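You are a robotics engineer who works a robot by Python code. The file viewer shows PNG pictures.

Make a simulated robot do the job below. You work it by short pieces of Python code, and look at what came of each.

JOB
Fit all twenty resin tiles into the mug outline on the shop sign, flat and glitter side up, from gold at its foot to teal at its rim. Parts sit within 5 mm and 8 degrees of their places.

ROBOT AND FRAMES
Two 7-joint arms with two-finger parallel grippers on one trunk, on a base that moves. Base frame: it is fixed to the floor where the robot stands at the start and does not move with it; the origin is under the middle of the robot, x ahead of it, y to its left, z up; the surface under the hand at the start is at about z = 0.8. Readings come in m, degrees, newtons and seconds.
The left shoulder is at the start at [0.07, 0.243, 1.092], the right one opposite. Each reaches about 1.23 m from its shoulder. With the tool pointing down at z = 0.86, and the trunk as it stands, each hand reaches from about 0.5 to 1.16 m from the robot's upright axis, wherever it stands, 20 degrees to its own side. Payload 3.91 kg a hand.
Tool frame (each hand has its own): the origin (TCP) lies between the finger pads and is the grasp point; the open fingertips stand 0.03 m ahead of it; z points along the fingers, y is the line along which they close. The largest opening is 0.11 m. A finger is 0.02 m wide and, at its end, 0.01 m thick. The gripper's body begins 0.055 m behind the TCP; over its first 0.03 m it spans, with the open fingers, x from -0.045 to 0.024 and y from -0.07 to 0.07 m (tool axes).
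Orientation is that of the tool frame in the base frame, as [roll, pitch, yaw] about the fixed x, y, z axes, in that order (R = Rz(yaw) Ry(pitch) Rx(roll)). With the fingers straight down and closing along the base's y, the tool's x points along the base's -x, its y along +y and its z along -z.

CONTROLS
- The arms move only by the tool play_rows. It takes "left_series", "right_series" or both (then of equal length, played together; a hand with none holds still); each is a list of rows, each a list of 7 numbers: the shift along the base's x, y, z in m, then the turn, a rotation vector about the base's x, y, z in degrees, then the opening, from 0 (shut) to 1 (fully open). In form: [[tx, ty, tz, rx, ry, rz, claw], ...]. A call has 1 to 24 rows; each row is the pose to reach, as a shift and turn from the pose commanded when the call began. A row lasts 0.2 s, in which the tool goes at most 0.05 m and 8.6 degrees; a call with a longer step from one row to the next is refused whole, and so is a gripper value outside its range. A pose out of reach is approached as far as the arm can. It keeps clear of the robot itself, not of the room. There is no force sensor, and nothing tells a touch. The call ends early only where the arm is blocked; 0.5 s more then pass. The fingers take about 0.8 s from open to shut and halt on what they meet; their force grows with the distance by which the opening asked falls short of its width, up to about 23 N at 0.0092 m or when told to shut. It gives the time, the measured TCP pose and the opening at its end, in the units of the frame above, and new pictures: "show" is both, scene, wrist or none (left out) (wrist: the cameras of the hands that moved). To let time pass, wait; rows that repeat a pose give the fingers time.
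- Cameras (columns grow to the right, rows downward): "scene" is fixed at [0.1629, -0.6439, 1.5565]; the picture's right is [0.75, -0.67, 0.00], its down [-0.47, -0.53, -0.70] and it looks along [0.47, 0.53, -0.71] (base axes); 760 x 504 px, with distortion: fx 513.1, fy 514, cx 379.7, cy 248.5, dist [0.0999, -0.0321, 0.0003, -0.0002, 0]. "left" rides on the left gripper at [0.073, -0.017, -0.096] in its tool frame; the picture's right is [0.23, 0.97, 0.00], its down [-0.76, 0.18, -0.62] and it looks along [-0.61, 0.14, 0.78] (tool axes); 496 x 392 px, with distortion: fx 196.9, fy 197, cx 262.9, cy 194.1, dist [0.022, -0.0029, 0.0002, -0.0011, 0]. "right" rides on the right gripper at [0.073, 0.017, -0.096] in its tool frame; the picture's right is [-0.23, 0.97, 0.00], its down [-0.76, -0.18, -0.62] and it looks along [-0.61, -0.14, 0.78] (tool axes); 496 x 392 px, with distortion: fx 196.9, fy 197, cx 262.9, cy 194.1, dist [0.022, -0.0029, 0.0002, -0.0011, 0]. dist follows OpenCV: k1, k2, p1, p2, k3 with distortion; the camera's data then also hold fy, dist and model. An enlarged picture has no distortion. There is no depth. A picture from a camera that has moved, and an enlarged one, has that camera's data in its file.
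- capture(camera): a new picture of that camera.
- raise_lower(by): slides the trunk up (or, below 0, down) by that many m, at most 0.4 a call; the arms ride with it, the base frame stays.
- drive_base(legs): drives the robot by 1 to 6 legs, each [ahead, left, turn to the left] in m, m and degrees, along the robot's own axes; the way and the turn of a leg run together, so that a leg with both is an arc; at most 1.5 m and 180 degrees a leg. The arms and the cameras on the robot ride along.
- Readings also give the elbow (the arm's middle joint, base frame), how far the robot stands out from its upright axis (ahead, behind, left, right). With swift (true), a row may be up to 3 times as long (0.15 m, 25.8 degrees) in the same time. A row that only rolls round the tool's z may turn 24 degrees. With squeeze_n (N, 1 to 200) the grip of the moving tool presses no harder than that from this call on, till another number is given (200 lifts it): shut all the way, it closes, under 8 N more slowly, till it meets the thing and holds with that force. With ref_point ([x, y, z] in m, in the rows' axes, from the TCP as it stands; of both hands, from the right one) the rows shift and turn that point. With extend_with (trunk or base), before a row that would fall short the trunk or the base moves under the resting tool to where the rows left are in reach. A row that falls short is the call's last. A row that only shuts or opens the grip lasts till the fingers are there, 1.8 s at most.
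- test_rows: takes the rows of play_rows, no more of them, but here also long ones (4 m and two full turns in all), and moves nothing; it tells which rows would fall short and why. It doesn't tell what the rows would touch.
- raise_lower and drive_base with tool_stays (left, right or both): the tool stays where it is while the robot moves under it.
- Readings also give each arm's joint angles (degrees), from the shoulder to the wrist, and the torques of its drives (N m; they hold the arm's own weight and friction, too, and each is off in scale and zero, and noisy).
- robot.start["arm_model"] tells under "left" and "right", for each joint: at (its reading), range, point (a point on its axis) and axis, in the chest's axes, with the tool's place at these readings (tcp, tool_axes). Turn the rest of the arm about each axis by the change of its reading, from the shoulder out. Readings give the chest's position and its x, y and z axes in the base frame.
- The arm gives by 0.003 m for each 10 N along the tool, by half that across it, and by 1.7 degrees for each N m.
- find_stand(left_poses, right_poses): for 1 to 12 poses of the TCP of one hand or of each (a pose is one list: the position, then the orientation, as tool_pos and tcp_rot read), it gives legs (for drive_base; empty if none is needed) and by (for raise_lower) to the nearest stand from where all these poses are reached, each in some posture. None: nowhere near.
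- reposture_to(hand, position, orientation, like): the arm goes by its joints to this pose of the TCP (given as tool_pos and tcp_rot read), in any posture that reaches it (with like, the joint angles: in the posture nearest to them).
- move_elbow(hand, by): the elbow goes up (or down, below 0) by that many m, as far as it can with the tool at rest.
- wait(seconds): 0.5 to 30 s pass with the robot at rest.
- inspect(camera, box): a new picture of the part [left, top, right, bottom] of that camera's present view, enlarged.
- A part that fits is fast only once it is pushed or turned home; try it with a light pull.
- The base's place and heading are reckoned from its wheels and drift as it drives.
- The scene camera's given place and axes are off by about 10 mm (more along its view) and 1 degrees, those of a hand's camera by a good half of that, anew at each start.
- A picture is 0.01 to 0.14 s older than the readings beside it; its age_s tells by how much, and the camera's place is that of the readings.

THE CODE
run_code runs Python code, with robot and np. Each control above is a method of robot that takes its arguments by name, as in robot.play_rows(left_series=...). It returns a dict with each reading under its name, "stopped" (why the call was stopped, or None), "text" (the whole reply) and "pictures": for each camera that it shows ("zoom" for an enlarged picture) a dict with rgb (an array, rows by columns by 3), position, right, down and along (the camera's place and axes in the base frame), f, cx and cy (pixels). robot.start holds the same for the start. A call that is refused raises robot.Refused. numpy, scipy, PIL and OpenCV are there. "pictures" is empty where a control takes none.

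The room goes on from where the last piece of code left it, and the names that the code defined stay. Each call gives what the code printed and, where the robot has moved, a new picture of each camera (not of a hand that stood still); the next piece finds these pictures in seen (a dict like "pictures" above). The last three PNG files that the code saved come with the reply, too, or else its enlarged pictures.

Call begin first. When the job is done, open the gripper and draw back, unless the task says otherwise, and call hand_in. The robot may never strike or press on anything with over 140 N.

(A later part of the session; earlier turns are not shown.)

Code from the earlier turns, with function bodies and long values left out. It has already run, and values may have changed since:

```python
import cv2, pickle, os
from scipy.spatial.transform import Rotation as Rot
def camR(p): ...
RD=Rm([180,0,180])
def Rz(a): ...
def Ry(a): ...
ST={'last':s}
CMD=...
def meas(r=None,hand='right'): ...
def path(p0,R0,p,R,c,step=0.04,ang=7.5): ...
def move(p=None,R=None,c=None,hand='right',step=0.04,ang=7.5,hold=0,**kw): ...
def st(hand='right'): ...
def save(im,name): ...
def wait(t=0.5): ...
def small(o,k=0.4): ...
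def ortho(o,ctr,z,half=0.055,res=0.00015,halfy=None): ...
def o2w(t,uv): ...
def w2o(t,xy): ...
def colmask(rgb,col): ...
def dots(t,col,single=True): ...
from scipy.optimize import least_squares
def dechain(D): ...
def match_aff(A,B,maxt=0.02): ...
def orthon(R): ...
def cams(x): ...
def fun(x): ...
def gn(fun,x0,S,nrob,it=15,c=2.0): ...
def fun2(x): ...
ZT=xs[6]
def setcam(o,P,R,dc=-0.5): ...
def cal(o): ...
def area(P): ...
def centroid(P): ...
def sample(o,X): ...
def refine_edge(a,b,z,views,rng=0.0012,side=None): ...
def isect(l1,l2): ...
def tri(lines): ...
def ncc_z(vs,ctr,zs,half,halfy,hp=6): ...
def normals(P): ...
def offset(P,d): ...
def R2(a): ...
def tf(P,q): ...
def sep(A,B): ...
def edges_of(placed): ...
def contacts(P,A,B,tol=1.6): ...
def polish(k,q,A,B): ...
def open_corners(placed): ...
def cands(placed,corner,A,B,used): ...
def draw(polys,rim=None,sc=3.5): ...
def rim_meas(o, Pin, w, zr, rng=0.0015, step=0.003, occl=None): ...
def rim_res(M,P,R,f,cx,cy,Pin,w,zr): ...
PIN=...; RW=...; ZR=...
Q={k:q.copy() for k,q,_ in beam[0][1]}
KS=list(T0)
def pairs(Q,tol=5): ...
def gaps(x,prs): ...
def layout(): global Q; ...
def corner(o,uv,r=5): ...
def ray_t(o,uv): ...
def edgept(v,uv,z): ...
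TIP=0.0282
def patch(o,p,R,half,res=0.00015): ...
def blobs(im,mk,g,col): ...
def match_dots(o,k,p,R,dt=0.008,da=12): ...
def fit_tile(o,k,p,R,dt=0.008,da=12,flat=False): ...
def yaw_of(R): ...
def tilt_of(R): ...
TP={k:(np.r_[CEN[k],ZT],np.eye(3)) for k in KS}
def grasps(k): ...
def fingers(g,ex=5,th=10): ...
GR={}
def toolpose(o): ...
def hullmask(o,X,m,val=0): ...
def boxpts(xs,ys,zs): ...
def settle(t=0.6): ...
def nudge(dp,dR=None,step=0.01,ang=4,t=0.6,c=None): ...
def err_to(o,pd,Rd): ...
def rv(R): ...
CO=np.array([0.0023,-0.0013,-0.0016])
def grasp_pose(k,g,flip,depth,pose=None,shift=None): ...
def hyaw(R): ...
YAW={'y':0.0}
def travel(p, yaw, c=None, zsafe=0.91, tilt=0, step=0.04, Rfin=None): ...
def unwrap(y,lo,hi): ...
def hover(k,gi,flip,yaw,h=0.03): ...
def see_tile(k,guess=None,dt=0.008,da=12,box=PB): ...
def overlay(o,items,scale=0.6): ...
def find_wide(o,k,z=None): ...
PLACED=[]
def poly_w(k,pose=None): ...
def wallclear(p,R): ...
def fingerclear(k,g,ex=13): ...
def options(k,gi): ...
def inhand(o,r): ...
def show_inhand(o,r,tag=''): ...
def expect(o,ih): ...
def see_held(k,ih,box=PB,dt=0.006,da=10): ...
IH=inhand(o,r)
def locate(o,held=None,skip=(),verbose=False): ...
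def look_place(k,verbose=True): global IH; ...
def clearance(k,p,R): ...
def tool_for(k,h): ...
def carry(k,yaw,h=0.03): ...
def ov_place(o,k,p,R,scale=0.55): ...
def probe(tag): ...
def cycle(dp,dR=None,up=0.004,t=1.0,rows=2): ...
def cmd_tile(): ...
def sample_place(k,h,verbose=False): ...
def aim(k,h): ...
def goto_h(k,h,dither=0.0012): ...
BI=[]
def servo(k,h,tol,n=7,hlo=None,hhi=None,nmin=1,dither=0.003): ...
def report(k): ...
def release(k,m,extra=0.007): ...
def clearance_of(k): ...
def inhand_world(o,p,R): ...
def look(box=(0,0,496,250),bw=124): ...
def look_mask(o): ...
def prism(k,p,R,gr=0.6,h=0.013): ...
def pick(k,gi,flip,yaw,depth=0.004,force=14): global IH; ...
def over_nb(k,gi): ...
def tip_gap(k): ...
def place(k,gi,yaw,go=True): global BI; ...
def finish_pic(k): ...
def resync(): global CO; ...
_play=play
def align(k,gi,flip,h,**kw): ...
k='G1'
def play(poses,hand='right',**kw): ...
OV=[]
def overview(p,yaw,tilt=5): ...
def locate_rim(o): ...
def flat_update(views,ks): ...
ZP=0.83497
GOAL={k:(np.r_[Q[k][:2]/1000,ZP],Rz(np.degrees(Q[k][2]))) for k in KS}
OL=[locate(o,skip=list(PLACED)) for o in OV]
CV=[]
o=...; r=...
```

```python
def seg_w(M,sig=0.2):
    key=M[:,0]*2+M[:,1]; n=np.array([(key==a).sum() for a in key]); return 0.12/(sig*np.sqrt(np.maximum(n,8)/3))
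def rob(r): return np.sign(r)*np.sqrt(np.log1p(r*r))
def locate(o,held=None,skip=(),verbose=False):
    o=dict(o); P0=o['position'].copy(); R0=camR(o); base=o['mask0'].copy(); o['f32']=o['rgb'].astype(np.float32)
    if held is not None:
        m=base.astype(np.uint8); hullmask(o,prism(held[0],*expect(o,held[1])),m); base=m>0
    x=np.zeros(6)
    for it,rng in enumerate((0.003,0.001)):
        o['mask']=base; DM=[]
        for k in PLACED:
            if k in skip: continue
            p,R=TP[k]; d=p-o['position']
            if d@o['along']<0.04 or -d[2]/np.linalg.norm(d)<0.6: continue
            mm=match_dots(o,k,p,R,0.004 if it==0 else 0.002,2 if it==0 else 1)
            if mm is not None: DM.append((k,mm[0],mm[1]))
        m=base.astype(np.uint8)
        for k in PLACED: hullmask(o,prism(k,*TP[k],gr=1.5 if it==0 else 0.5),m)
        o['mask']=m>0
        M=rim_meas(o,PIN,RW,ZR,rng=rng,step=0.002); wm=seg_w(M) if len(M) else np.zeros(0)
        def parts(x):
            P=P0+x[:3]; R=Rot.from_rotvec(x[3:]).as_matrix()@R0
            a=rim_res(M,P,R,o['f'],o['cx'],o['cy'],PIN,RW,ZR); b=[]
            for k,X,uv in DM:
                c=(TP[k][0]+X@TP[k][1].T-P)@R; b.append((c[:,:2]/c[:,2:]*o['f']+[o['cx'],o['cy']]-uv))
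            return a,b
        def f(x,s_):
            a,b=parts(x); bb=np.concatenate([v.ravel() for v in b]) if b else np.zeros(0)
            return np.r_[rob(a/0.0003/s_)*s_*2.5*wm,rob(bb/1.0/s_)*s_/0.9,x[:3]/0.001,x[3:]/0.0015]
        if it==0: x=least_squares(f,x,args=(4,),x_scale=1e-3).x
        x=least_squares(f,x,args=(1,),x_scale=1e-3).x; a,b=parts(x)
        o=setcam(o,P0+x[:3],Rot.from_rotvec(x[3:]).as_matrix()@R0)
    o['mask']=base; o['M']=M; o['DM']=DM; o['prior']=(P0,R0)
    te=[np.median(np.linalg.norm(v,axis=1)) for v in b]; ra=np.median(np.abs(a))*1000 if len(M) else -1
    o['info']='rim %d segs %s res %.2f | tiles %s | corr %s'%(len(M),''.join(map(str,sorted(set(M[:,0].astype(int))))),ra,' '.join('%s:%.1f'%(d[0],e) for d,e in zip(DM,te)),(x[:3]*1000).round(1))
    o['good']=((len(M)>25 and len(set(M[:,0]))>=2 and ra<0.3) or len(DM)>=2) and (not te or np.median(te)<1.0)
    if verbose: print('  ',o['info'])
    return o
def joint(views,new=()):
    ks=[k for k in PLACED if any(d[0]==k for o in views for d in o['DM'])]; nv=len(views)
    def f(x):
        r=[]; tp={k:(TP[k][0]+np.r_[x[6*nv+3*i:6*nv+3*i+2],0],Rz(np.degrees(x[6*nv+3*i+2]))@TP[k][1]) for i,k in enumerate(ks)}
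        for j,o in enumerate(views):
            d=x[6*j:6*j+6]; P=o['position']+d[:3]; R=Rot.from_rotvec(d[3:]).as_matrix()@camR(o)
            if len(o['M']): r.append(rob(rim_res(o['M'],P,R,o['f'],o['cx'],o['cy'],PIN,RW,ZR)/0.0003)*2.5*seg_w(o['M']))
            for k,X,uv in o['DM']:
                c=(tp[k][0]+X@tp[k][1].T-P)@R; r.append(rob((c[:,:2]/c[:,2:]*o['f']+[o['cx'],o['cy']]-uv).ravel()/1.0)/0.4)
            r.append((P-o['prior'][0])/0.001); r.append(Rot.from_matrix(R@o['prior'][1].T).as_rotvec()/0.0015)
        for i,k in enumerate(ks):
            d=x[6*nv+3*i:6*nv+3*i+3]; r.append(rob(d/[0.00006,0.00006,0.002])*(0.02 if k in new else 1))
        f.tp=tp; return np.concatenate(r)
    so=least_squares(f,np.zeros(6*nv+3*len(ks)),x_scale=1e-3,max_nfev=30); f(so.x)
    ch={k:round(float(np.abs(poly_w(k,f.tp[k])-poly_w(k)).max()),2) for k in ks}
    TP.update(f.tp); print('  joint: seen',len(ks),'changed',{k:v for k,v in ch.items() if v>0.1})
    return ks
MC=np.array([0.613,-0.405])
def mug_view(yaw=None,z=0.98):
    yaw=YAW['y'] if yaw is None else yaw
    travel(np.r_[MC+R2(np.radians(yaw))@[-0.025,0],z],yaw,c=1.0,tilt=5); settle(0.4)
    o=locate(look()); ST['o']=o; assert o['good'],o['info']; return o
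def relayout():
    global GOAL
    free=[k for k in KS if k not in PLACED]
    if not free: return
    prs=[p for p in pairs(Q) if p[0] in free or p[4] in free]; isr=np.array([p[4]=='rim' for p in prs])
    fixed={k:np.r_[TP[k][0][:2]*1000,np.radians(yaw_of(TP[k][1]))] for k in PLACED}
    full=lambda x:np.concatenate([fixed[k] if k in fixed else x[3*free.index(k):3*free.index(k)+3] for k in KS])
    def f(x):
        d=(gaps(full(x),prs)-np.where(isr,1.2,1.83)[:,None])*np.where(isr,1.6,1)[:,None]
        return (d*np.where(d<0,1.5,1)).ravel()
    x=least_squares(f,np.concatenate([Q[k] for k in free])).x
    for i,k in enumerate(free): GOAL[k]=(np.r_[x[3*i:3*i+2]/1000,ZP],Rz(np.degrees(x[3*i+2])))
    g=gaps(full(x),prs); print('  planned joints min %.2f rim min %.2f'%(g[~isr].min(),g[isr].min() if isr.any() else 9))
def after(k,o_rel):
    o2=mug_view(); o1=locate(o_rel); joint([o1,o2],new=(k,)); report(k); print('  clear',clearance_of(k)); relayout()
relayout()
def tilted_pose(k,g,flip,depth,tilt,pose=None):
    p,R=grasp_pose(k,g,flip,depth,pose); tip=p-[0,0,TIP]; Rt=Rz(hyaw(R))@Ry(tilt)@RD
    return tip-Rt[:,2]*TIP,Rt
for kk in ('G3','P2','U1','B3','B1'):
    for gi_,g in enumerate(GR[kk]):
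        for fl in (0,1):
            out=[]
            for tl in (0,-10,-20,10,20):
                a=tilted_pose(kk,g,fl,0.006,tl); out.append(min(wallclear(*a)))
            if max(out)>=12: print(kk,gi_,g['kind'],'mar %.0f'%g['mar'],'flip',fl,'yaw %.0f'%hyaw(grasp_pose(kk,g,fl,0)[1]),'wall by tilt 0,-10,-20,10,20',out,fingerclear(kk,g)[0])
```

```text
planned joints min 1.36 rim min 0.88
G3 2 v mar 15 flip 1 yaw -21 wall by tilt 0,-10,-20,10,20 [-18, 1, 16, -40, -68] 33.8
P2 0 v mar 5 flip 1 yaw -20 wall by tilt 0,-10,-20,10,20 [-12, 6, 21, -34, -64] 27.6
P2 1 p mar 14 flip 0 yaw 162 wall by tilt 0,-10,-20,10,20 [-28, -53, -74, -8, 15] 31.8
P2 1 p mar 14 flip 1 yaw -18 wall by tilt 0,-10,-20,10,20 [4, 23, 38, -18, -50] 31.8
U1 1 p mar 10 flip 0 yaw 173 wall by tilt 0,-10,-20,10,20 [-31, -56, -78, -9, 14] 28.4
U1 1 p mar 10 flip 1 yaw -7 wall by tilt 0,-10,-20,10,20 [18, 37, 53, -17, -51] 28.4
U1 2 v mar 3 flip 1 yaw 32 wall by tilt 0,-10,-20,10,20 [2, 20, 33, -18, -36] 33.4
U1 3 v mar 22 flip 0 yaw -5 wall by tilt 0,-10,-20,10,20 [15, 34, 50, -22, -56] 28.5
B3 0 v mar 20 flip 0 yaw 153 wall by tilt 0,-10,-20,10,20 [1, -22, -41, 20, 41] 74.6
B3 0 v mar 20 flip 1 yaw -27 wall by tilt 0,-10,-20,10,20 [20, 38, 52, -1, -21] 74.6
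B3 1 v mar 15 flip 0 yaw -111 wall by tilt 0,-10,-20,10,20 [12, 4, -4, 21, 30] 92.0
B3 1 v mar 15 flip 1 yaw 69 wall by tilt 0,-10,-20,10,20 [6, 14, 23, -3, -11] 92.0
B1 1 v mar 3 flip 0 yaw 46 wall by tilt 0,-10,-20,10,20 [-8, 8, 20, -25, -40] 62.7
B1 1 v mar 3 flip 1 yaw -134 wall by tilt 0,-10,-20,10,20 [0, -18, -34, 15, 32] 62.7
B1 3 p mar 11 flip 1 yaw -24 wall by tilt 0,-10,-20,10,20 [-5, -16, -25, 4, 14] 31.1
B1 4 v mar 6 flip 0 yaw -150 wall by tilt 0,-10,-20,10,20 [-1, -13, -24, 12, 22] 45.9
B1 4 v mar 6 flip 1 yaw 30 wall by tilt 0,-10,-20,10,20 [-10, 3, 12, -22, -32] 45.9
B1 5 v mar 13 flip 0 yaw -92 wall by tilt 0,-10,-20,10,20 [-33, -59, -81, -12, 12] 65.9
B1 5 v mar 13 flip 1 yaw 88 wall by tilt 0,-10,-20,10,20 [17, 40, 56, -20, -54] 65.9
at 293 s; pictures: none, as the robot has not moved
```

```python
def align_t(k,gi,flip,h,tilt,tol=0.001,n=3):
    g=GR[k][gi]
    for it in range(n+1):
        o,r=see_tile(k)
        if r is None: raise RuntimeError('tile lost')
        pd,Rd=tilted_pose(k,g,flip,-h,tilt,(r['p'],Rz(yaw_of(r['R'])))); dp,dR=err_to(o,pd,Rd); a=rv(dR)
        if (np.abs(dp).max()<tol and abs(a[2])<0.8) or it==n: break
        nudge(dp*(1.0 if np.abs(dp).max()>0.002 else 0.7),Rz(a[2]),step=0.005,t=0.9)
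    print(' align',it,'n',r['n'],round(r['e'],2),'tile-map',((r['p']-TP[k][0])*1000).round(1),'err',(dp*1000).round(2),a.round(2))
    assert np.abs(dp).max()<0.003
    return o,r
def relocate(k,gi,flip,yaw,tilt,dest,rot,via=None):
    global IH
    g=GR[k][gi]; depth=0.0065
    pd,Rd=tilted_pose(k,g,flip,-0.03,tilt); y=hyaw(grasp_pose(k,g,flip,0)[1]); y=yaw+((y-yaw+180)%360-180); assert abs(y-yaw)<15
    c=min(1,(g['w']+26)/110)
    via=np.array([min(pd[0],0.76),min(pd[1],0.2),0.93]) if via is None else via
    travel(via,y,c=c,Rfin=Rd); travel(pd+CO,y,Rfin=Rd); st()
    align_t(k,gi,flip,0.008,tilt,0.0015,2); o,r=align_t(k,gi,flip,-depth,tilt)
    IH=inhand(o,r)
    move(c=(g['w']+6)/110); move(c=0.0,squeeze_n=14); settle(0.6)
    o,r=see_held(k,IH); IH=inhand(o,r); w0=ST['last']['right_width']; print(' shut w',w0,round(g['w'],1),'tilt',tilt_of(r['R']))
    assert abs(w0*1000-g['w'])<3
    pc,Rc,_=CMD['right']; z0=pc[2]; ptile=r['p']; Rtile=r['R']
    nudge(np.array([0,0,0.02]),step=0.005)
    o,r=see_held(k,IH); ih=inhand(o,r); print(' lifted slip',np.linalg.norm(ih[0]-IH[0])*1000,'z',r['p'][2]); assert np.linalg.norm(ih[0]-IH[0])<0.0015; IH=ih
    R1=Rz(rot)@Rc; p1=np.r_[dest,0]-(R1@IH[0])*[1,1,0]+[0,0,z0]
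    travel(np.r_[p1[:2],z0+0.03],y,Rfin=Rc,zsafe=z0+0.03,step=0.02)
    travel(p1+[0,0,0.03],y+rot,Rfin=R1,zsafe=z0+0.03)
    nudge(np.array([0,0,-0.024]),step=0.005,t=0.9)
    o,r=see_held(k,IH); print(' above table',(r['p'][2]-ZT)*1000,tilt_of(r['R']))
    nudge(np.array([0,0,-(r['p'][2]-ZT)+0.0005]),step=0.002,t=0.9)
    o,r=see_held(k,IH); print(' at table',(r['p'][2]-ZT)*1000)
    move(c=(w0+0.012)/0.11); settle(0.6); nudge(np.array([0,0,0.03]),step=0.006,t=0.8)
    o,r=see_tile(k,(np.r_[r['p'][:2],ZT],Rz(yaw_of(r['R']))))
    TP[k]=(np.r_[r['p'][:2],ZT],Rz(yaw_of(r['R']))); print(k,'now at',r['p'],yaw_of(r['R']),'tilt',tilt_of(r['R']))
    save(overlay(o,[(k,r['p'],r['R'])],0.35),'a.png')
try: relocate('G3',2,1,-21,-24,(0.77,-0.16),-60)
except Exception as e:
    save(small(ST['o'],0.5),'a.png'); raise
options('G3',0);options('G3',1)
```

```text
t 300.0 pos [ 0.8866 -0.1244  0.8692] rot [-179.9, 23.6, 159.1] w 0.0588 err [ 1.0711 -0.4108 -0.4834] [ 0.06  0.41 -0.09] q [104.6, 30.8, -115.2, 95.6, -103.9, 69.7, -90.5] elb [0.5398, -0.4912, 1.2005] chest [0.0072, -0.0018, 1.0922] base [-0.0016, -0.0025, 0.1]
 align 1 n 17 0.04 tile-map [ 0.9  1.1 -1. ] err [ 0.32 -0.85 -0.15] [ 0.01 -0.43  0.11]
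 align 1 n 17 0.04 tile-map [-0.  -1.2 -0.3] err [-0.09  0.15 -0.26] [ 0.22 -0.16 -0.38]
 shut w 0.0332 33.2 tilt 0.09452221456754997
 lifted slip 0.011778278118668651 z 0.8338469089564846
 above table 5.799726190216181 0.08441293937130734
 at table -0.058693971533685385
G3 now at [ 0.7724 -0.1597  0.8143] -59.43857890504451 tilt 0.07176025145012206
G3 0 flip 0 pick [ 0.769 -0.162  0.838] [-14.] place [-101.] wall (116, 463) fing (np.float64(50.0), 'U2')
G3 0 flip 1 pick [ 0.769 -0.162  0.838] [-194.] place [-281.] wall (78, 458) fing (np.float64(50.0), 'U2')
G3 1 flip 0 pick [ 0.774 -0.162  0.838] [-10.] place [-97.] wall (115, 464) fing (np.float64(51.0), 'U2')
G3 1 flip 1 pick [ 0.774 -0.162  0.838] [-190.] place [-277.] wall (72, 461) fing (np.float64(51.0), 'U2')
at 322 s; pictures: scene, right, a.png
```

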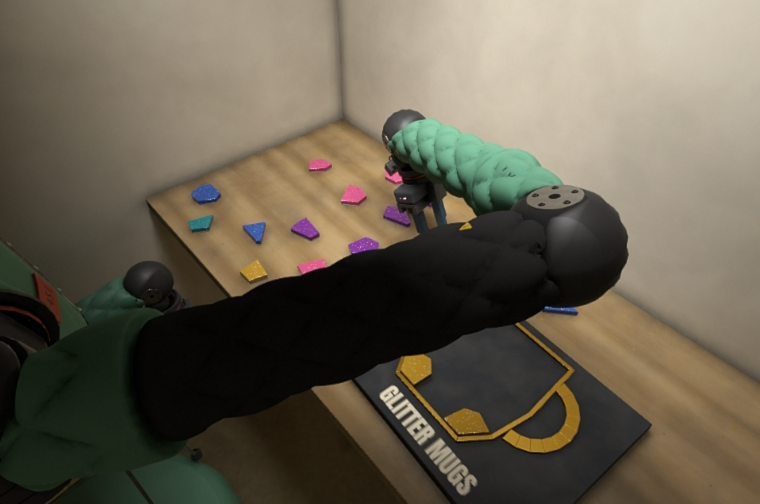

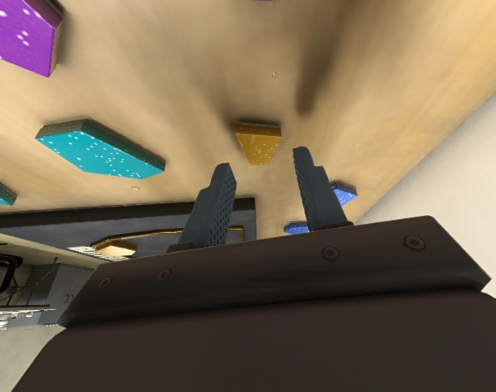

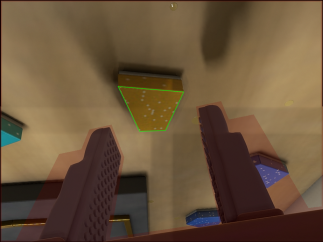

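```python
def release(k,m,extra=0.007):
    w=ST['last']['right_width']
    move(c=(w+extra)/0.11); settle(0.6)
    nudge(np.array([0,0,0.03]),step=0.005,t=0.8)
    raw=look(); p0=m['p']*[1,1,0]+[0,0,ZP]; R0=Rz(yaw_of(m['R']))
    o=locate(raw,(k,inhand_world(raw,p0,R0))); o['mask']=o['mask0']; ST['o']=o
    r=fit_tile(o,k,p0,R0,0.005,8)
    if r is None: raise RuntimeError('placed tile not found')
    print('  released: n',r['n'],'moved',((r['p']-p0)*1000).round(2),'turn %.2f'%yaw_of(r['R']@R0.T),'tilt %.2f'%tilt_of(r['R']))
    if abs(r['p'][2]-ZP)>0.0008 or tilt_of(r['R'])>1.5:
        TP[k]=(r['p'],r['R']); report(k); raise RuntimeError('not flat')
    TP[k]=(np.r_[r['p'][:2],ZP],Rz(yaw_of(r['R']))); PLACED.append(k)
    return raw
def do(k,gi,flip,y0,y1,depth=0.0035):
    try:
        pick(k,gi,flip,y0,depth=depth); raw=place(k,gi,y1); after(k,raw)
    finally:
        finish_pic(k); pickle.dump(dict(TP=TP,PLACED=PLACED,GOAL=GOAL),open('state.pkl','wb'))
do('G3',0,0,-14,-101)
```

```text
t 326.0 pos [ 0.7697 -0.1619  0.8713] rot [-179.9, -0.4, 165.9] w 0.0638 err [ 0.2515 -0.2111 -0.8214] [0.   0.41 0.1 ] q [101.4, 41.0, -107.7, 103.9, -84.0, 78.3, -104.8] elb [0.4948, -0.5696, 1.1695] chest [0.006, -0.0004, 1.0911] base [-0.0016, -0.0025, 0.1]
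 align 1 n 17 0.04 tile-map [-0.8 -0.1 -0.1] tilt 0.08 err [-0.19 -0.15 -0.07] [ 0.1  -0.4   0.09]
 align 1 n 17 0.03 tile-map [-0.8  0.9  0.2] tilt 0.02 err [ 0.25 -0.34  0.27] [ 0.   -0.35  0.07]
 shut n 17 e 0.06 in tool [-3.17  2.54 23.89] depth 4.31 yaw -134.42 tilt xy [ 0.2 -0.3] w 0.0373
 lifted n 17 e 0.08 in tool [-3.15  2.54 23.85] depth 4.35 yaw -134.46 tilt xy [ 0.12 -0.35] w 0.0373
t 339.9 pos [ 0.5201 -0.4175  0.8889] rot [-179.6, -0.5, 79.2] w 0.0373 err [-0.1157 -0.22    0.0537] [ 0.38 -0.02  0.17] q [109.5, 82.7, -111.9, 133.4, -89.6, 86.4, -29.0] elb [0.1711, -0.7728, 1.1125] chest [0.0031, -0.0041, 1.0907] base [-0.0016, -0.0025, 0.1]
   rim 82 segs 2356 res 0.04 | tiles G2:0.1 G1:0.2 | corr [-0.4  1.1  0.2]
   h 29.61 off [0.49 0.48] rot [ 0.23 -0.08  0.31] worst 0.81 {'rim': 1.43, 'G1': 2.2} 
   h 16.42 off [-0.04  0.33] rot [ 0.    0.38 -0.25] worst 0.43 {'rim': 0.97, 'G1': 2.09} 
  tips 4.58 below top; over [] release height 0.9
   h 2.53 off [ 0.31 -0.12] rot [ 0.06 -0.1  -0.25] worst 0.44 {'rim': 1.34, 'G1': 1.76} SLIP 1.52 0.18
Traceback (most recent call last):
  File "code43", line 20, in <module>
    do('G3',0,0,-14,-101)
    ~~^^^^^^^^^^^^^^^^^^^
  File "code43", line 17, in do
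    pick(k,gi,flip,y0,depth=depth); raw=place(k,gi,y1); after(k,raw)
                                        ~~~~~^^^^^^^^^
  File "code33", line 55, in place
    m=servo(k,h,0.36,hlo=(d+0.0002) if nb else -0.0004,hhi=h+0.0008)
  File "code32", line 6, in servo
    if m['slip']: raise RuntimeError('tile slipped in the grip')
                  ^^^^^^^^^^^^^^^^^^^^^^^^^^^^^^^^^^^^^^^^^^^^^^
RuntimeError: tile slipped in the grip
at 349 s; pictures: scene, right, a.png
```

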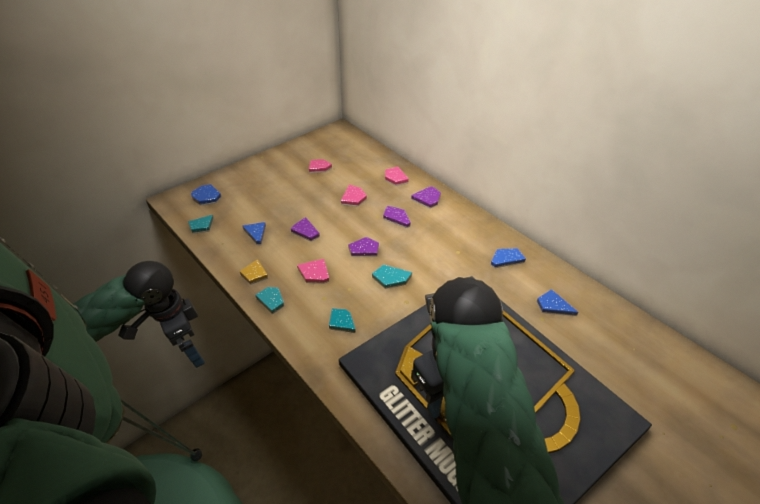

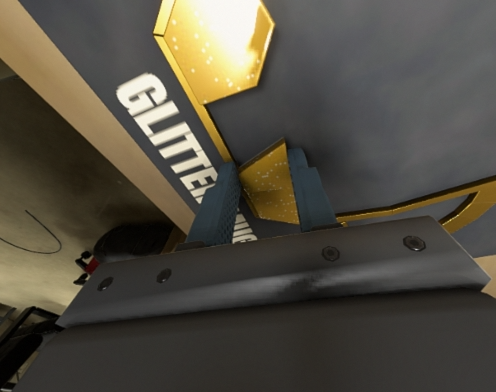

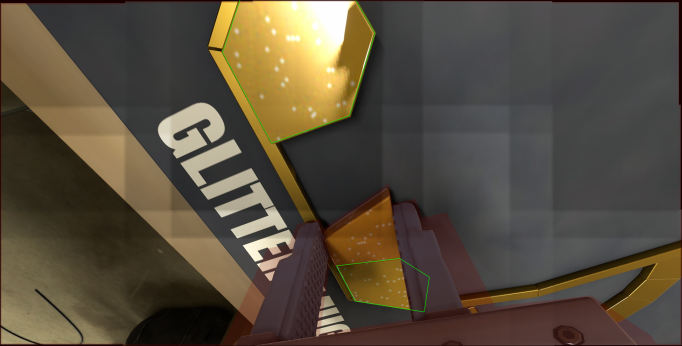

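```python
k='G3'
o,r=see_held(k,IH); show_inhand(o,r); print(tip_gap(k))
BI=BI[-1:]
try:
    m=servo(k,0.0009,0.36,hlo=-0.0004,hhi=0.0017)
    raw=release(k,m); after(k,raw)
finally: finish_pic(k)
```

```text
n 17 e 0.03 in tool [-2.96  2.56 22.32] depth 5.88 yaw -134.43 tilt xy [ 0.25 -0.16] w 0.0373
0.006019055829180819
   h 0.98 off [0.22 0.19] rot [-0.34  0.3   0.27] worst 0.39 {'rim': 1.19, 'G1': 1.86} 
   h 1.08 off [ 0.26 -0.57] rot [0.12 0.01 0.25] worst 0.72 {'rim': 1.28, 'G1': 1.15} 
   h 1.01 off [-0.23  0.18] rot [ 0.21 -0.09  0.2 ] worst 0.38 {'rim': 0.75, 'G1': 1.75} 
  released: n 17 moved [0.09 0.11 0.02] turn -0.39 tilt 0.08
Traceback (most recent call last):
  File "code41", line 76, in after
    o2=mug_view(); o1=locate(o_rel); joint([o1,o2],new=(k,)); report(k); print('  clear',clearance_of(k)); relayout()
  File "code41", line 60, in mug_view
    travel(np.r_[MC+R2(np.radians(yaw))@[-0.025,0],z],yaw,c=1.0,tilt=5); settle(0.4)
                                                                         ~~~~~~^^^^^
  File "code21", line 23, in settle
    def settle(t=0.6): wait(t)
                       ~~~~^^^
  File "code5", line 38, in wait
    r=robot.wait(seconds=t); ST['last']=r; return r
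Refused: 0.4 is not a number from 0.5 to 30
at 361 s; pictures: scene, right, a.png
```

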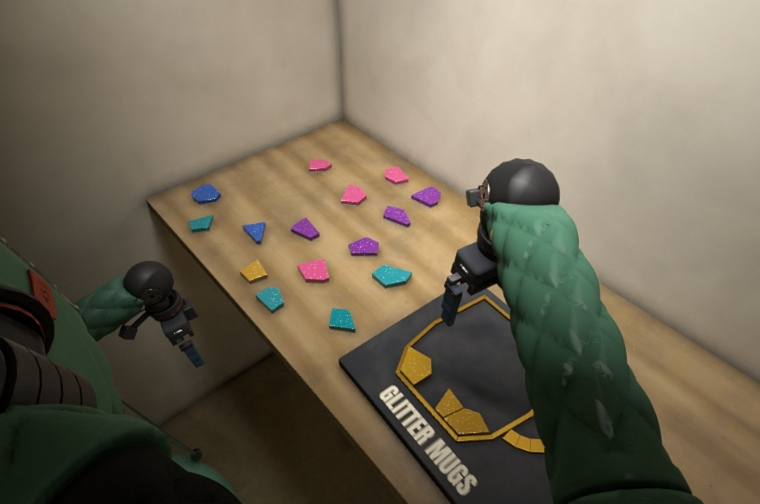

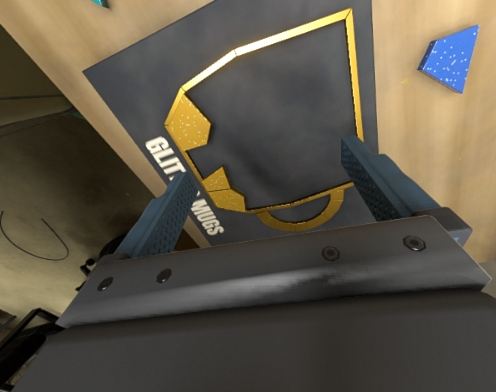

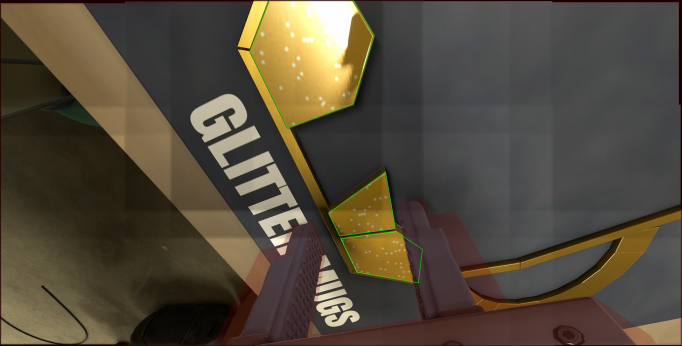

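```python
def settle(t=0.6): wait(max(t,0.5))
after('G3',raw)
OFS=np.zeros(3)
def sample_place(k,h,verbose=False):
    ih0=IH; o,p,R=look_place(k,verbose=verbose); pc,Rc=cmd_tile()
    BI.append(np.r_[p-pc,Rot.from_matrix(R@Rc.T).as_rotvec()])
    e=p-GOAL[k][0]-OFS; a=rv(R@GOAL[k][1].T)
    worst=np.linalg.norm(poly_w(k,(p-OFS,R))-poly_w(k,GOAL[k]),axis=1).max()
    slip=np.linalg.norm(IH[0]-ih0[0])*1000; sl2=np.linalg.norm(rv(IH[1]@ih0[1].T))
    cl=clearance(k,p,R); mn=min(list(cl.values())+[4])
    print('   h %.1f off %.2f %.2f rot %.1f %.1f %.1f worst %.2f clear %.2f'%(e[2]*1000,*(e[:2]*1000),*a,worst,mn),('SLIP %.2f %.2f'%(slip,sl2)) if slip>0.25 or sl2>0.6 else '')
    return dict(o=o,p=p,R=R,h=e[2],worst=worst,a=a,cl=mn,slip=slip>0.6 or sl2>1.5)
def aim(k,h):
    B=np.array(BI[-5:]); w=0.75**np.arange(len(B))[::-1]; b=(B*w[:,None]).sum(0)/w.sum()
    Rc=Rot.from_rotvec(-b[3:]).as_matrix()@GOAL[k][1]; pc=GOAL[k][0]+OFS+[0,0,h]-b[:3]
    Rt=Rc@IH[1].T; return pc-Rt@IH[0],Rt
def goto_h(k,h,dither=0.0025,step=0.001):
    p1,R1=aim(k,h); p0,R0,c=CMD['right']
    top=np.r_[p1[:2],max(p0[2],p1[2]+dither)]
    ps=path(p0,R0,top,R1,c,0.003,3); ps+=[ps[-1]]
    n=max(1,int(np.ceil((top[2]-p1[2])/(step if h<0.014 else 0.002))))
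    ps+=[(top+(p1-top)*i/n,R1,c) for i in range(1,n+1)]
    play(ps); settle(1.0)
def servo(k,h,tol,n=7,hlo=None,hhi=None,dither=0.0025,okclear=9):
    hlo=h-0.001 if hlo is None else hlo; hhi=h+0.001 if hhi is None else hhi
    for it in range(n):
        goto_h(k,h,dither); m=sample_place(k,h)
        if m['slip']: raise RuntimeError('tile slipped in the grip')
        if (m['worst']<tol+0.04*it or m['cl']>okclear) and hlo<m['h']<hhi and np.abs(m['a'][:2]).max()<0.8: return m
    raise RuntimeError('not converged')
def best_offset(k):
    best=None
    for dx in np.arange(-2,2.01,0.1):
        for dy in np.arange(-2,2.01,0.1):
            if dx*dx+dy*dy>4: continue
            c=clearance(k,GOAL[k][0]+[dx/1000,dy/1000,0],GOAL[k][1]); v=min([b-(0.15 if a=='rim' else 0) for a,b in c.items()]+[2.6])-0.1*np.hypot(dx,dy)
            if best is None or v>best[0]: best=(v,np.array([dx,dy,0])/1000,c)
    return best[1],best[2]
def place(k,gi,yaw,go=True):
    global BI,OFS
    OFS,c=best_offset(k); print('  entry offset',(OFS[:2]*1000).round(1),c)
    if go: carry(k,yaw)
    BI=[]; sample_place(k,0.03,True)
    m=servo(k,0.0148,0.5,hlo=0.0132,hhi=0.0165,okclear=1.7)
    d=tip_gap(k); nb=over_nb(k,gi); h=d+0.0010 if nb else 0.0009
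    print('  tips %.2f below top; over'%(d*1000),nb,'release height %.1f'%(h*1000))
    if 'rim' in c and c['rim']<2.2:
        m=servo(k,0.0078,0.5,hlo=0.0062,hhi=0.0095,okclear=1.5,dither=0.002)
    if np.abs(OFS).max()>0.0003:
        goto_h(k,h+0.001,0); m=sample_place(k,h)
        if m['slip']: raise RuntimeError('tile slipped in the grip')
    OFS=np.zeros(3)
    m=servo(k,h,0.36,hlo=(d+0.0002) if nb else -0.0004,hhi=h+0.0008)
    return release(k,m)
do('G4',1,0,-100,-274)
```

```text
joint: seen 3 changed {}
G3 lies off [-0.15  0.26  0.  ] turn -0.22 tilt 0.00
  clear {'rim': 0.86, 'G1': 2.02}
  planned joints min 1.37 rim min 0.90
t 367.3 pos [0.4546 0.0382 0.8729] rot [-179.8, -0.1, 80.5] w 0.067 err [1.1494 0.5925 0.7786] [0.13 0.18 0.24] q [99.3, 24.7, -103.5, 134.4, -90.8, 77.1, 28.4] elb [0.5734, -0.4366, 1.177] chest [0.0052, 0.0006, 1.1033] base [-0.0016, -0.0025, 0.1]
 align 1 n 30 0.05 tile-map [-1.1  1.2  0.4] tilt 0.06 err [0.23 1.16 0.1 ] [-0.28 -0.22 -0.09]
 align 3 n 30 0.05 tile-map [ 0.6  0.6 -0.1] tilt 0.12 err [-0.27  0.06 -0.44] [-0.27 -0.17  0.4 ]
 shut n 30 e 0.05 in tool [-10.68   2.64  24.74] depth 3.46 yaw 80.33 tilt xy [ 0.01 -0.13] w 0.0412
 lifted n 30 e 0.06 in tool [-10.64   2.65  24.68] depth 3.52 yaw 80.36 tilt xy [-0.02 -0.11] w 0.0412
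  entry offset [0.5 0. ] {'rim': 1.6, 'G2': 1.39, 'G3': 1.4}
t 386.4 pos [ 0.5232 -0.3964  0.889 ] rot [-179.8, -0.1, -93.6] w 0.0412 err [-0.1941  0.9611 -0.6543] [-0.12 -0.09  0.33] q [107.5, 80.4, -111.1, 134.3, -91.1, 85.3, 147.0] elb [0.1937, -0.7717, 1.1253] chest [0.0025, -0.0037, 1.0984] base [-0.0016, -0.0025, 0.1]
   rim 180 segs 013567 res 0.04 | tiles G2:0.1 G1:0.1 G3:0.1 | corr [-0.5 -0.2  0.2]
   h 29.6 off -0.98 0.47 rot -0.2 -0.2 0.3 worst 1.23 clear 0.56 
   h 15.4 off 0.48 -0.39 rot 0.2 0.2 -0.2 worst 0.68 clear 0.98 
   h 14.7 off -0.12 -0.18 rot -0.1 -0.1 -0.2 worst 0.29 clear 1.32 
  tips 3.53 below top; over [] release height 0.9
   h 7.8 off 0.31 0.18 rot -0.1 -0.1 -0.2 worst 0.43 clear 1.13 
   h 1.8 off 0.50 -0.15 rot -0.1 -0.2 -0.2 worst 0.59 clear 1.21 
   h 1.2 off 0.37 0.03 rot -0.1 -0.2 -0.1 worst 0.42 clear 1.33 
   h 0.9 off -0.31 0.25 rot 0.2 0.3 -0.1 worst 0.46 clear 0.73 
   h 0.8 off 0.03 -0.37 rot 0.2 0.3 -0.1 worst 0.41 clear 1.11 
  released: n 30 moved [-0.57 -0.32 -0.16] turn 0.34 tilt 0.08
  joint: seen 4 changed {'G2': 0.32}
G4 lies off [-0.48 -0.71  0.  ] turn 0.20 tilt 0.00
  clear {'rim': 0.7, 'G2': 2.57, 'G3': 0.9}
  planned joints min 1.40 rim min 0.89
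at 411 s; pictures: scene, right, a.png
```

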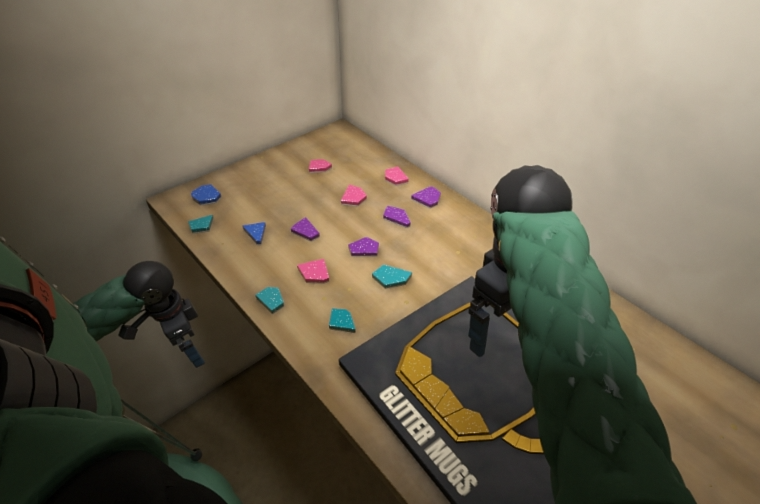

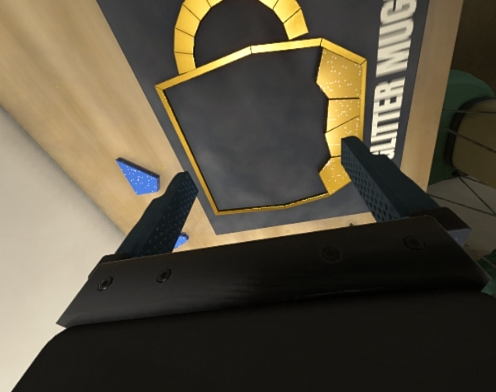

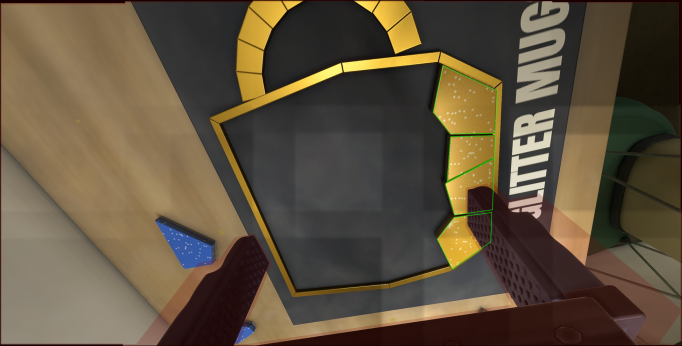

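```python
def place(k,gi,yaw,go=True):
    global BI,OFS
    OFS,c=best_offset(k); print('  entry offset',(OFS[:2]*1000).round(1),c)
    if go: carry(k,yaw)
    BI=[]; sample_place(k,0.03,True)
    m=servo(k,0.0148,0.5,hlo=0.0132,hhi=0.0165,okclear=1.7)
    d=tip_gap(k); nb=over_nb(k,gi); h=d+0.0007 if nb else -0.0001
    print('  tips %.2f below top; over'%(d*1000),nb,'release height %.1f'%(h*1000))
    if 'rim' in c and c['rim']<2.2:
        m=servo(k,0.0078,0.5,hlo=0.0062,hhi=0.0095,okclear=1.5,dither=0.002)
    if np.abs(OFS).max()>0.0003:
        goto_h(k,h+0.0015,0); m=sample_place(k,h)
        if m['slip']: raise RuntimeError('tile slipped in the grip')
    OFS=np.zeros(3)
    return finish(k,gi)
def finish(k,gi):
    d=tip_gap(k); nb=over_nb(k,gi); h=d+0.0007 if nb else -0.0001
    m=servo(k,h,0.38,hlo=(d+0.0001) if nb else -0.0005,hhi=h+(0.0007 if nb else 0.0005),n=9)
    return release(k,m)
for kk,gi_ in (('P4',3),('P3',3),('P2',1),('P1',2)): options(kk,gi_)
```

```text
P4 3 flip 0 pick [ 0.55  -0.054  0.838] [-21.] place [5.] wall (328, 354) fing (np.float64(45.1), 'U3')
P4 3 flip 1 pick [ 0.55  -0.054  0.838] [-201.] place [-175.] wall (300, 347) fing (np.float64(45.1), 'U3')
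P3 3 flip 0 pick [0.757 0.083 0.838] [33.] place [-192.] wall (112, 209) fing (np.float64(31.0), 'U2')
P3 3 flip 1 pick [0.757 0.083 0.838] [-147.] place [-12.] wall (82, 219) fing (np.float64(31.0), 'U2')
P2 1 flip 0 pick [0.877 0.078 0.838] [-198.] place [-200.] wall (-28, 217) fing (np.float64(31.8), 'U1')
P2 1 flip 1 pick [0.877 0.078 0.838] [-18.] place [-20.] wall (4, 222) fing (np.float64(31.8), 'U1')
P1 2 flip 0 pick [0.763 0.231 0.838] [-213.] place [-280.] wall (96, 61) fing (np.float64(67.9), 'P3')
P1 2 flip 1 pick [0.763 0.231 0.838] [-33.] place [-100.] wall (106, 57) fing (np.float64(67.9), 'P3')
at 411 s; pictures: none, as the robot has not moved
```

```python
do('P4',3,0,-21,5)
```

```text
t 420.7 pos [ 0.5504 -0.0548  0.8707] rot [-179.6, -0.1, 158.8] w 0.0797 err [ 0.1891 -1.2284 -1.4214] [-0.34  0.24  0.12] q [98.0, 37.6, -103.3, 129.2, -90.5, 79.8, -67.8] elb [0.517, -0.5436, 1.1542] chest [0.0055, -0.0007, 1.1009] base [-0.0016, -0.0025, 0.1]
 align 1 n 27 0.12 tile-map [-0.1  0.6 -0.9] tilt 0.18 err [ 0.28 -0.17 -0.41] [ 0.17 -0.32 -0.09]
 align 1 n 27 0.14 tile-map [0.3 1.6 0.1] tilt 0.12 err [-0.68 -0.2   0.4 ] [ 0.22 -0.29 -0.09]
 shut n 27 e 0.16 in tool [ 8.55  3.11 24.32] depth 3.88 yaw 158.65 tilt xy [ 0.38 -0.21] w 0.0532
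 lifted n 27 e 0.12 in tool [ 8.54  3.11 24.36] depth 3.84 yaw 158.64 tilt xy [ 0.37 -0.24] w 0.0532
  entry offset [ 1.2 -1.5] {'rim': 2.67, 'G2': 2.56}
t 433.6 pos [ 0.5911 -0.3319  0.8898] rot [-179.6, -0.4, -175.4] w 0.0532 err [ 1.6563 -1.4654  0.5176] [-0.16  0.02  0.06] q [100.8, 68.5, -104.8, 127.9, -89.9, 84.4, -125.7] elb [0.3011, -0.733, 1.1359] chest [0.0041, -0.003, 1.1014] base [-0.0016, -0.0025, 0.1]
   rim 150 segs 01356 res 0.11 | tiles G2:0.1 G1:0.1 G3:0.1 G4:0.1 | corr [-0.8 -0.1  0.1]
   h 30.2 off -0.37 0.98 rot -0.2 -0.1 -0.0 worst 1.05 clear 1.66 
   h 14.1 off -0.61 0.05 rot -0.2 -0.1 0.0 worst 0.62 clear 1.98 
  tips 4.08 below top; over [] release height -0.1
   h 1.6 off 0.08 0.01 rot 0.1 0.3 0.0 worst 0.10 clear 2.65 
   h 0.1 off 0.15 -0.10 rot 0.1 0.3 0.1 worst 0.23 clear 1.16 
  released: n 27 moved [-0.31  0.03 -0.18] turn 0.06 tilt 0.18
  joint: seen 5 changed {}
P4 lies off [-0.17 -0.08  0.  ] turn 0.14 tilt 0.00
  clear {'rim': 1.09, 'G2': 1.58}
  planned joints min 1.39 rim min 0.87
at 450 s; pictures: scene, right, a.png
```

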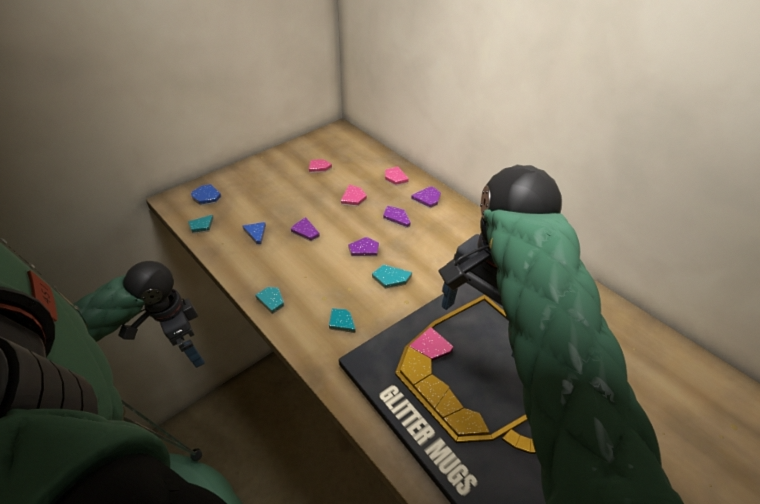

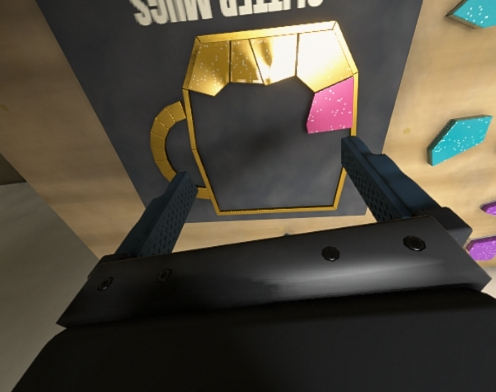

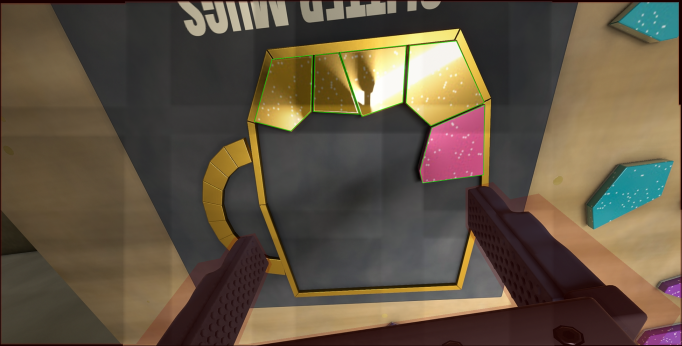

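```python
do('P3',3,1,-147,-12)
relocate('P2',1,1,-18,-15,(0.76,-0.16),0)
options('P2',1)
```

```text
t 456.8 pos [0.7581 0.0828 0.8718] rot [-179.8, 0.0, 33.7] w 0.077 err [ 1.3233 -0.1666 -0.3214] [0.17 0.11 0.29] q [100.7, 17.8, -107.8, 95.3, -81.0, 74.7, 41.1] elb [0.5874, -0.3728, 1.191] chest [0.0062, -0.0003, 1.1048] base [-0.0016, -0.0025, 0.1]
 align 1 n 44 0.07 tile-map [1.3 1.  0.8] tilt 0.13 err [0.24 0.22 0.56] [-0.15 -0.12  0.25]
 align 2 n 44 0.08 tile-map [ 0.6 -0.9 -0.7] tilt 0.04 err [-0.27  0.53 -0.26] [-0.05 -0.3  -0.24]
 shut n 43 e 0.09 in tool [-2.15 -4.45 24.46] depth 3.74 yaw 33.58 tilt xy [-0.01  0.18] w 0.0505
 lifted n 44 e 0.08 in tool [-2.15 -4.45 24.46] depth 3.74 yaw 33.57 tilt xy [0.   0.16] w 0.0505
  entry offset [1.1 1.6] {'rim': 2.67, 'G1': 2.48}
t 474.2 pos [ 0.5715 -0.4709  0.8883] rot [179.8, -0.2, 168.0] w 0.0505 err [ 1.403   0.2015 -1.1434] [0.08 0.18 0.03] q [105.3, 82.7, -108.8, 125.0, -90.4, 85.9, -126.0] elb [0.1747, -0.7755, 1.1182] chest [0.0041, -0.0034, 1.1011] base [-0.0016, -0.0025, 0.1]
   rim 97 segs 03467 res 0.03 | tiles G2:0.2 G1:0.1 G3:0.1 G4:0.1 P4:0.1 | corr [-0.4  1.   1.1]
   h 29.4 off -0.40 -1.27 rot 0.2 0.2 0.1 worst 1.40 clear 1.41 
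   h 15.2 off -0.18 -0.46 rot -0.1 -0.1 0.1 worst 0.56 clear 2.23 
  tips 3.84 below top; over [] release height -0.1
   h 3.1 off 0.12 -0.20 rot 0.0 -0.1 0.3 worst 0.43 clear 2.54 SLIP 1.27 0.21
Traceback (most recent call last):
  File "code48", line 1, in <module>
    do('P3',3,1,-147,-12)
    ~~^^^^^^^^^^^^^^^^^^^
  File "code43", line 17, in do
    pick(k,gi,flip,y0,depth=depth); raw=place(k,gi,y1); after(k,raw)
                                        ~~~~~^^^^^^^^^
  File "code46", line 14, in place
    if m['slip']: raise RuntimeError('tile slipped in the grip')
                  ^^^^^^^^^^^^^^^^^^^^^^^^^^^^^^^^^^^^^^^^^^^^^^
RuntimeError: tile slipped in the grip
at 484 s; pictures: scene, right, a.png
```

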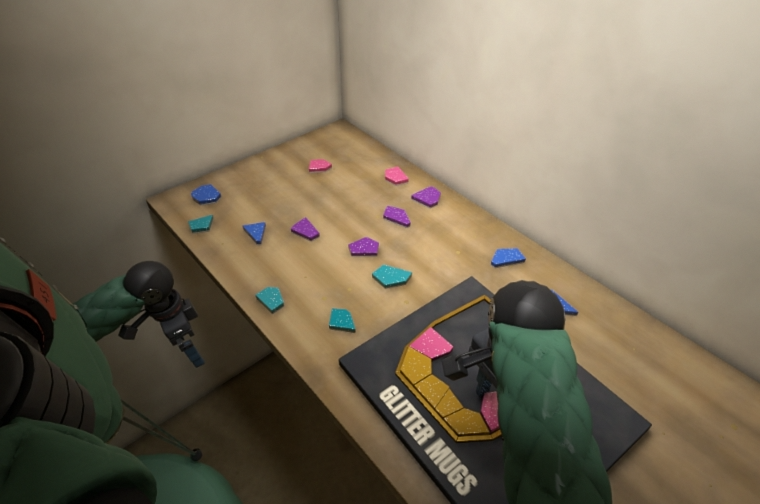

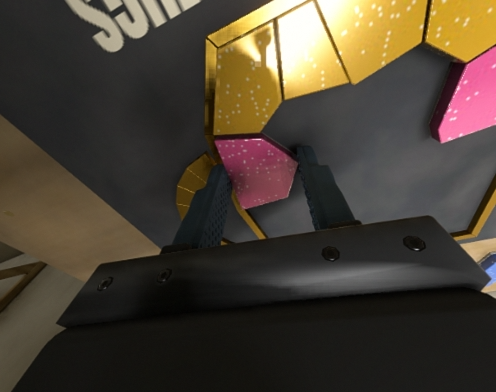

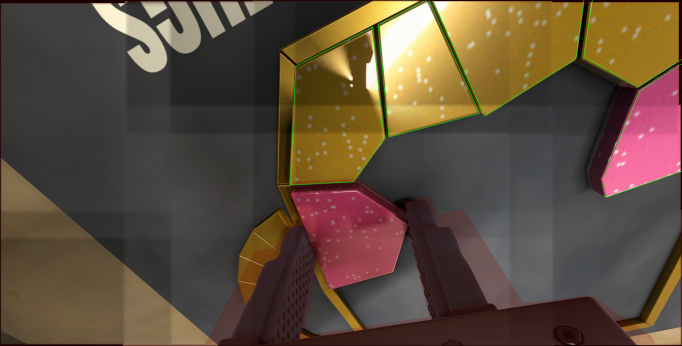

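```python
k='P3'; st(); print(ST['last']['trunk travel left (down, up)'])
def trace(tag,r=None):
    r=r or ST['last']; p,R=meas(r); print(tag,r['clock'],((p-CMD['right'][0])*1000).round(1),'chest',r['chest position'][2],r['trunk travel left (down, up)'][0],r['right_joint angles'][:4])
_pr=robot.play_rows
for rep in range(2):
    move(CMD['right'][0]+[0,0,0.025],step=0.005); trace('up'); wait(0.5); trace(' w'); wait(0.5); trace(' w')
    move(CMD['right'][0]+[0,0,-0.013],step=0.001); trace('down'); wait(0.5); trace(' w'); wait(0.5); trace(' w')
    if rep==0: move(CMD['right'][0]+[0,0,-0.006],step=0.001); trace('down2'); wait(0.5); trace(' w')
o,r=see_held(k,IH); show_inhand(o,r)
save(small(o,0.1),'a.png')
```

```text
t 484.4 pos [ 0.5716 -0.47    0.8621] rot [-180.0, 0.2, 168.1] w 0.0509 err [ 1.0599 -0.4843  0.9164] [-0.07  0.01  0.33] q [99.3, 82.5, -105.7, 125.0, -93.1, 83.8, -125.6] elb [0.1768, -0.7714, 1.1055] chest [0.0034, -0.0034, 1.103] base [-0.0016, -0.0025, 0.1]
[-0.548, 0.392]
up 485.9 [ 1.8 -1.2 -0.3] chest 1.103 -0.548 [100.4, 82.7, -103.9, 125.1]
 w 486.4 [ 1.9 -1.3 -0.4] chest 1.103 -0.548 [100.4, 82.7, -103.9, 125.1]
 w 486.9 [ 1.9 -1.3 -0.4] chest 1.103 -0.548 [100.4, 82.7, -103.9, 125.1]
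down 490.1 [ 0.8 -0.6 -0.8] chest 1.103 -0.548 [99.3, 82.6, -104.2, 125.1]
 w 490.6 [ 0.8 -0.7 -0.8] chest 1.103 -0.548 [99.3, 82.6, -104.2, 125.1]
 w 491.1 [ 0.8 -0.7 -0.8] chest 1.103 -0.548 [99.3, 82.6, -104.2, 125.1]
down2 492.8 [ 1.   0.  -0.2] chest 1.103 -0.548 [98.8, 82.6, -104.4, 125.2]
 w 493.3 [ 1.  -0.1 -0.1] chest 1.103 -0.548 [98.8, 82.6, -104.4, 125.1]
up 494.9 [ 0.8 -1.1 -0.3] chest 1.103 -0.548 [99.9, 82.8, -102.5, 125.2]
 w 495.4 [ 1.  -1.1 -0.3] chest 1.103 -0.548 [99.9, 82.8, -102.5, 125.2]
 w 495.9 [ 1.  -1.1 -0.3] chest 1.103 -0.548 [99.9, 82.8, -102.5, 125.2]
down 499.0 [ 0.3  0.8 -0.7] chest 1.103 -0.548 [98.7, 82.7, -102.9, 125.2]
 w 499.5 [ 0.4  0.8 -0.7] chest 1.103 -0.548 [98.7, 82.7, -102.9, 125.2]
 w 500.0 [ 0.4  0.8 -0.6] chest 1.103 -0.548 [98.7, 82.7, -102.9, 125.2]
 n 42 e 0.08 in tool [-2.37 -4.44 23.2 ] depth 5.00 yaw 33.36 tilt xy [0.   0.05] w 0.0509
at 500 s; pictures: scene, right, a.png
```

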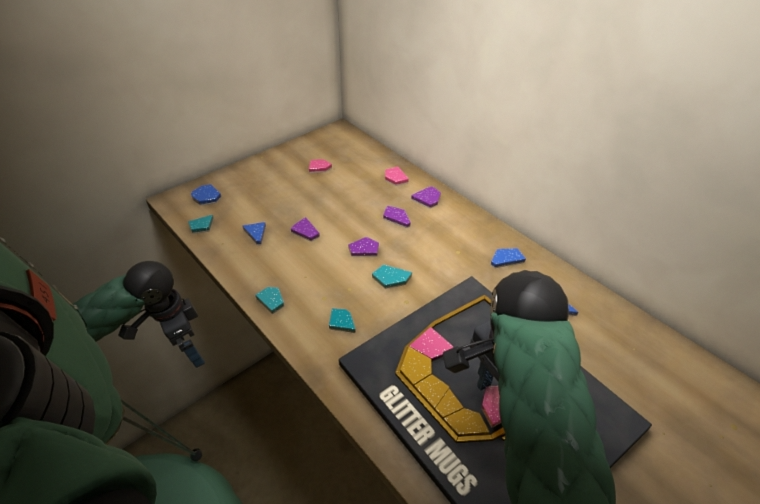

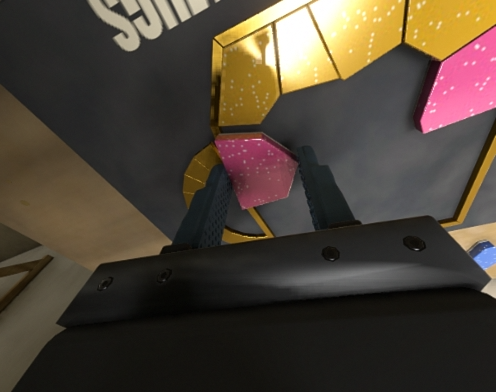

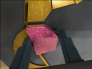

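```python
def cross(k,habove,hbelow,okclear):
    for tries in range(3):
        m=servo(k,habove,0.45,hlo=habove-0.0011,hhi=habove+0.0012,okclear=okclear,dither=0.002)
        p0,R0,c=CMD['right']; dz=m['h']-hbelow; n=int(np.ceil(dz/0.0005))
        play([(p0-[0,0,dz*i/n],R0,c) for i in range(1,n+1)]); settle(1.0)
        m=sample_place(k,hbelow)
        if m['slip']: raise RuntimeError('tile slipped in the grip')
        if m['h']<hbelow+0.001: return m
        print('   held up, again'); BI.pop()
    raise RuntimeError('does not enter')
def place(k,gi,yaw,go=True,tol=0.4):
    global BI,OFS
    OFS,c=best_offset(k); print('  entry offset',(OFS[:2]*1000).round(1),c)
    if go: carry(k,yaw)
    BI=[]; sample_place(k,0.03,True)
    goto_h(k,0.0175); sample_place(k,0.0175)
    cross(k,0.0143,0.0115,1.7)
    d=tip_gap(k); nb=over_nb(k,gi); h=d+0.0007 if nb else -0.0001
    print('  tips %.2f below top; over'%(d*1000),nb,'release height %.1f'%(h*1000))
    if 'rim' in c:
        cross(k,0.0073,max(0.0047,h+0.0004),1.7)
    OFS=np.zeros(3)
    return finish(k,gi,tol)
def finish(k,gi,tol=0.4):
    d=tip_gap(k); nb=over_nb(k,gi); h=d+0.0007 if nb else -0.0001
    m=servo(k,h,tol,hlo=(d+0.0000) if nb else -0.0005,hhi=h+(0.0008 if nb else 0.0005),n=9,dither=0.002)
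    return release(k,m)
try:
    raw=place('P3',3,-12,go=False); after('P3',raw)
finally: finish_pic('P3')
```

```text
entry offset [1.1 1.6] {'rim': 2.67, 'G1': 2.48}
   rim 89 segs 0346 res 0.05 | tiles G2:0.2 G1:0.1 G3:0.1 G4:0.1 P4:0.1 | corr [-0.3  0.  -0.4]
   h 20.9 off -0.30 0.05 rot -0.0 -0.1 0.3 worst 0.47 clear 2.31 
   h 17.6 off 0.80 0.05 rot 0.1 -0.1 -0.2 worst 0.90 clear 2.79 
   h 14.9 off 0.35 0.02 rot 0.1 -0.0 -0.2 worst 0.44 clear 2.67 
   h 11.3 off 0.11 -0.25 rot 0.1 -0.1 -0.2 worst 0.37 clear 2.36 
  tips 5.04 below top; over [] release height -0.1
   h 7.2 off 0.04 0.48 rot 0.1 -0.1 -0.2 worst 0.59 clear 2.26 
   h 4.4 off -0.30 0.49 rot 0.1 -0.1 -0.2 worst 0.68 clear 1.95 
   h 0.1 off 0.19 0.05 rot 0.0 0.1 0.2 worst 0.30 clear 0.90 
  released: n 44 moved [-0.03  0.   -0.02] turn 0.04 tilt 0.10
  joint: seen 6 changed {}
P3 lies off [0.24 0.05 0.  ] turn 0.23 tilt 0.00
  clear {'rim': 0.91, 'G1': 2.33}
  planned joints min 1.37 rim min 0.98
at 521 s; pictures: scene, right, a.png
```

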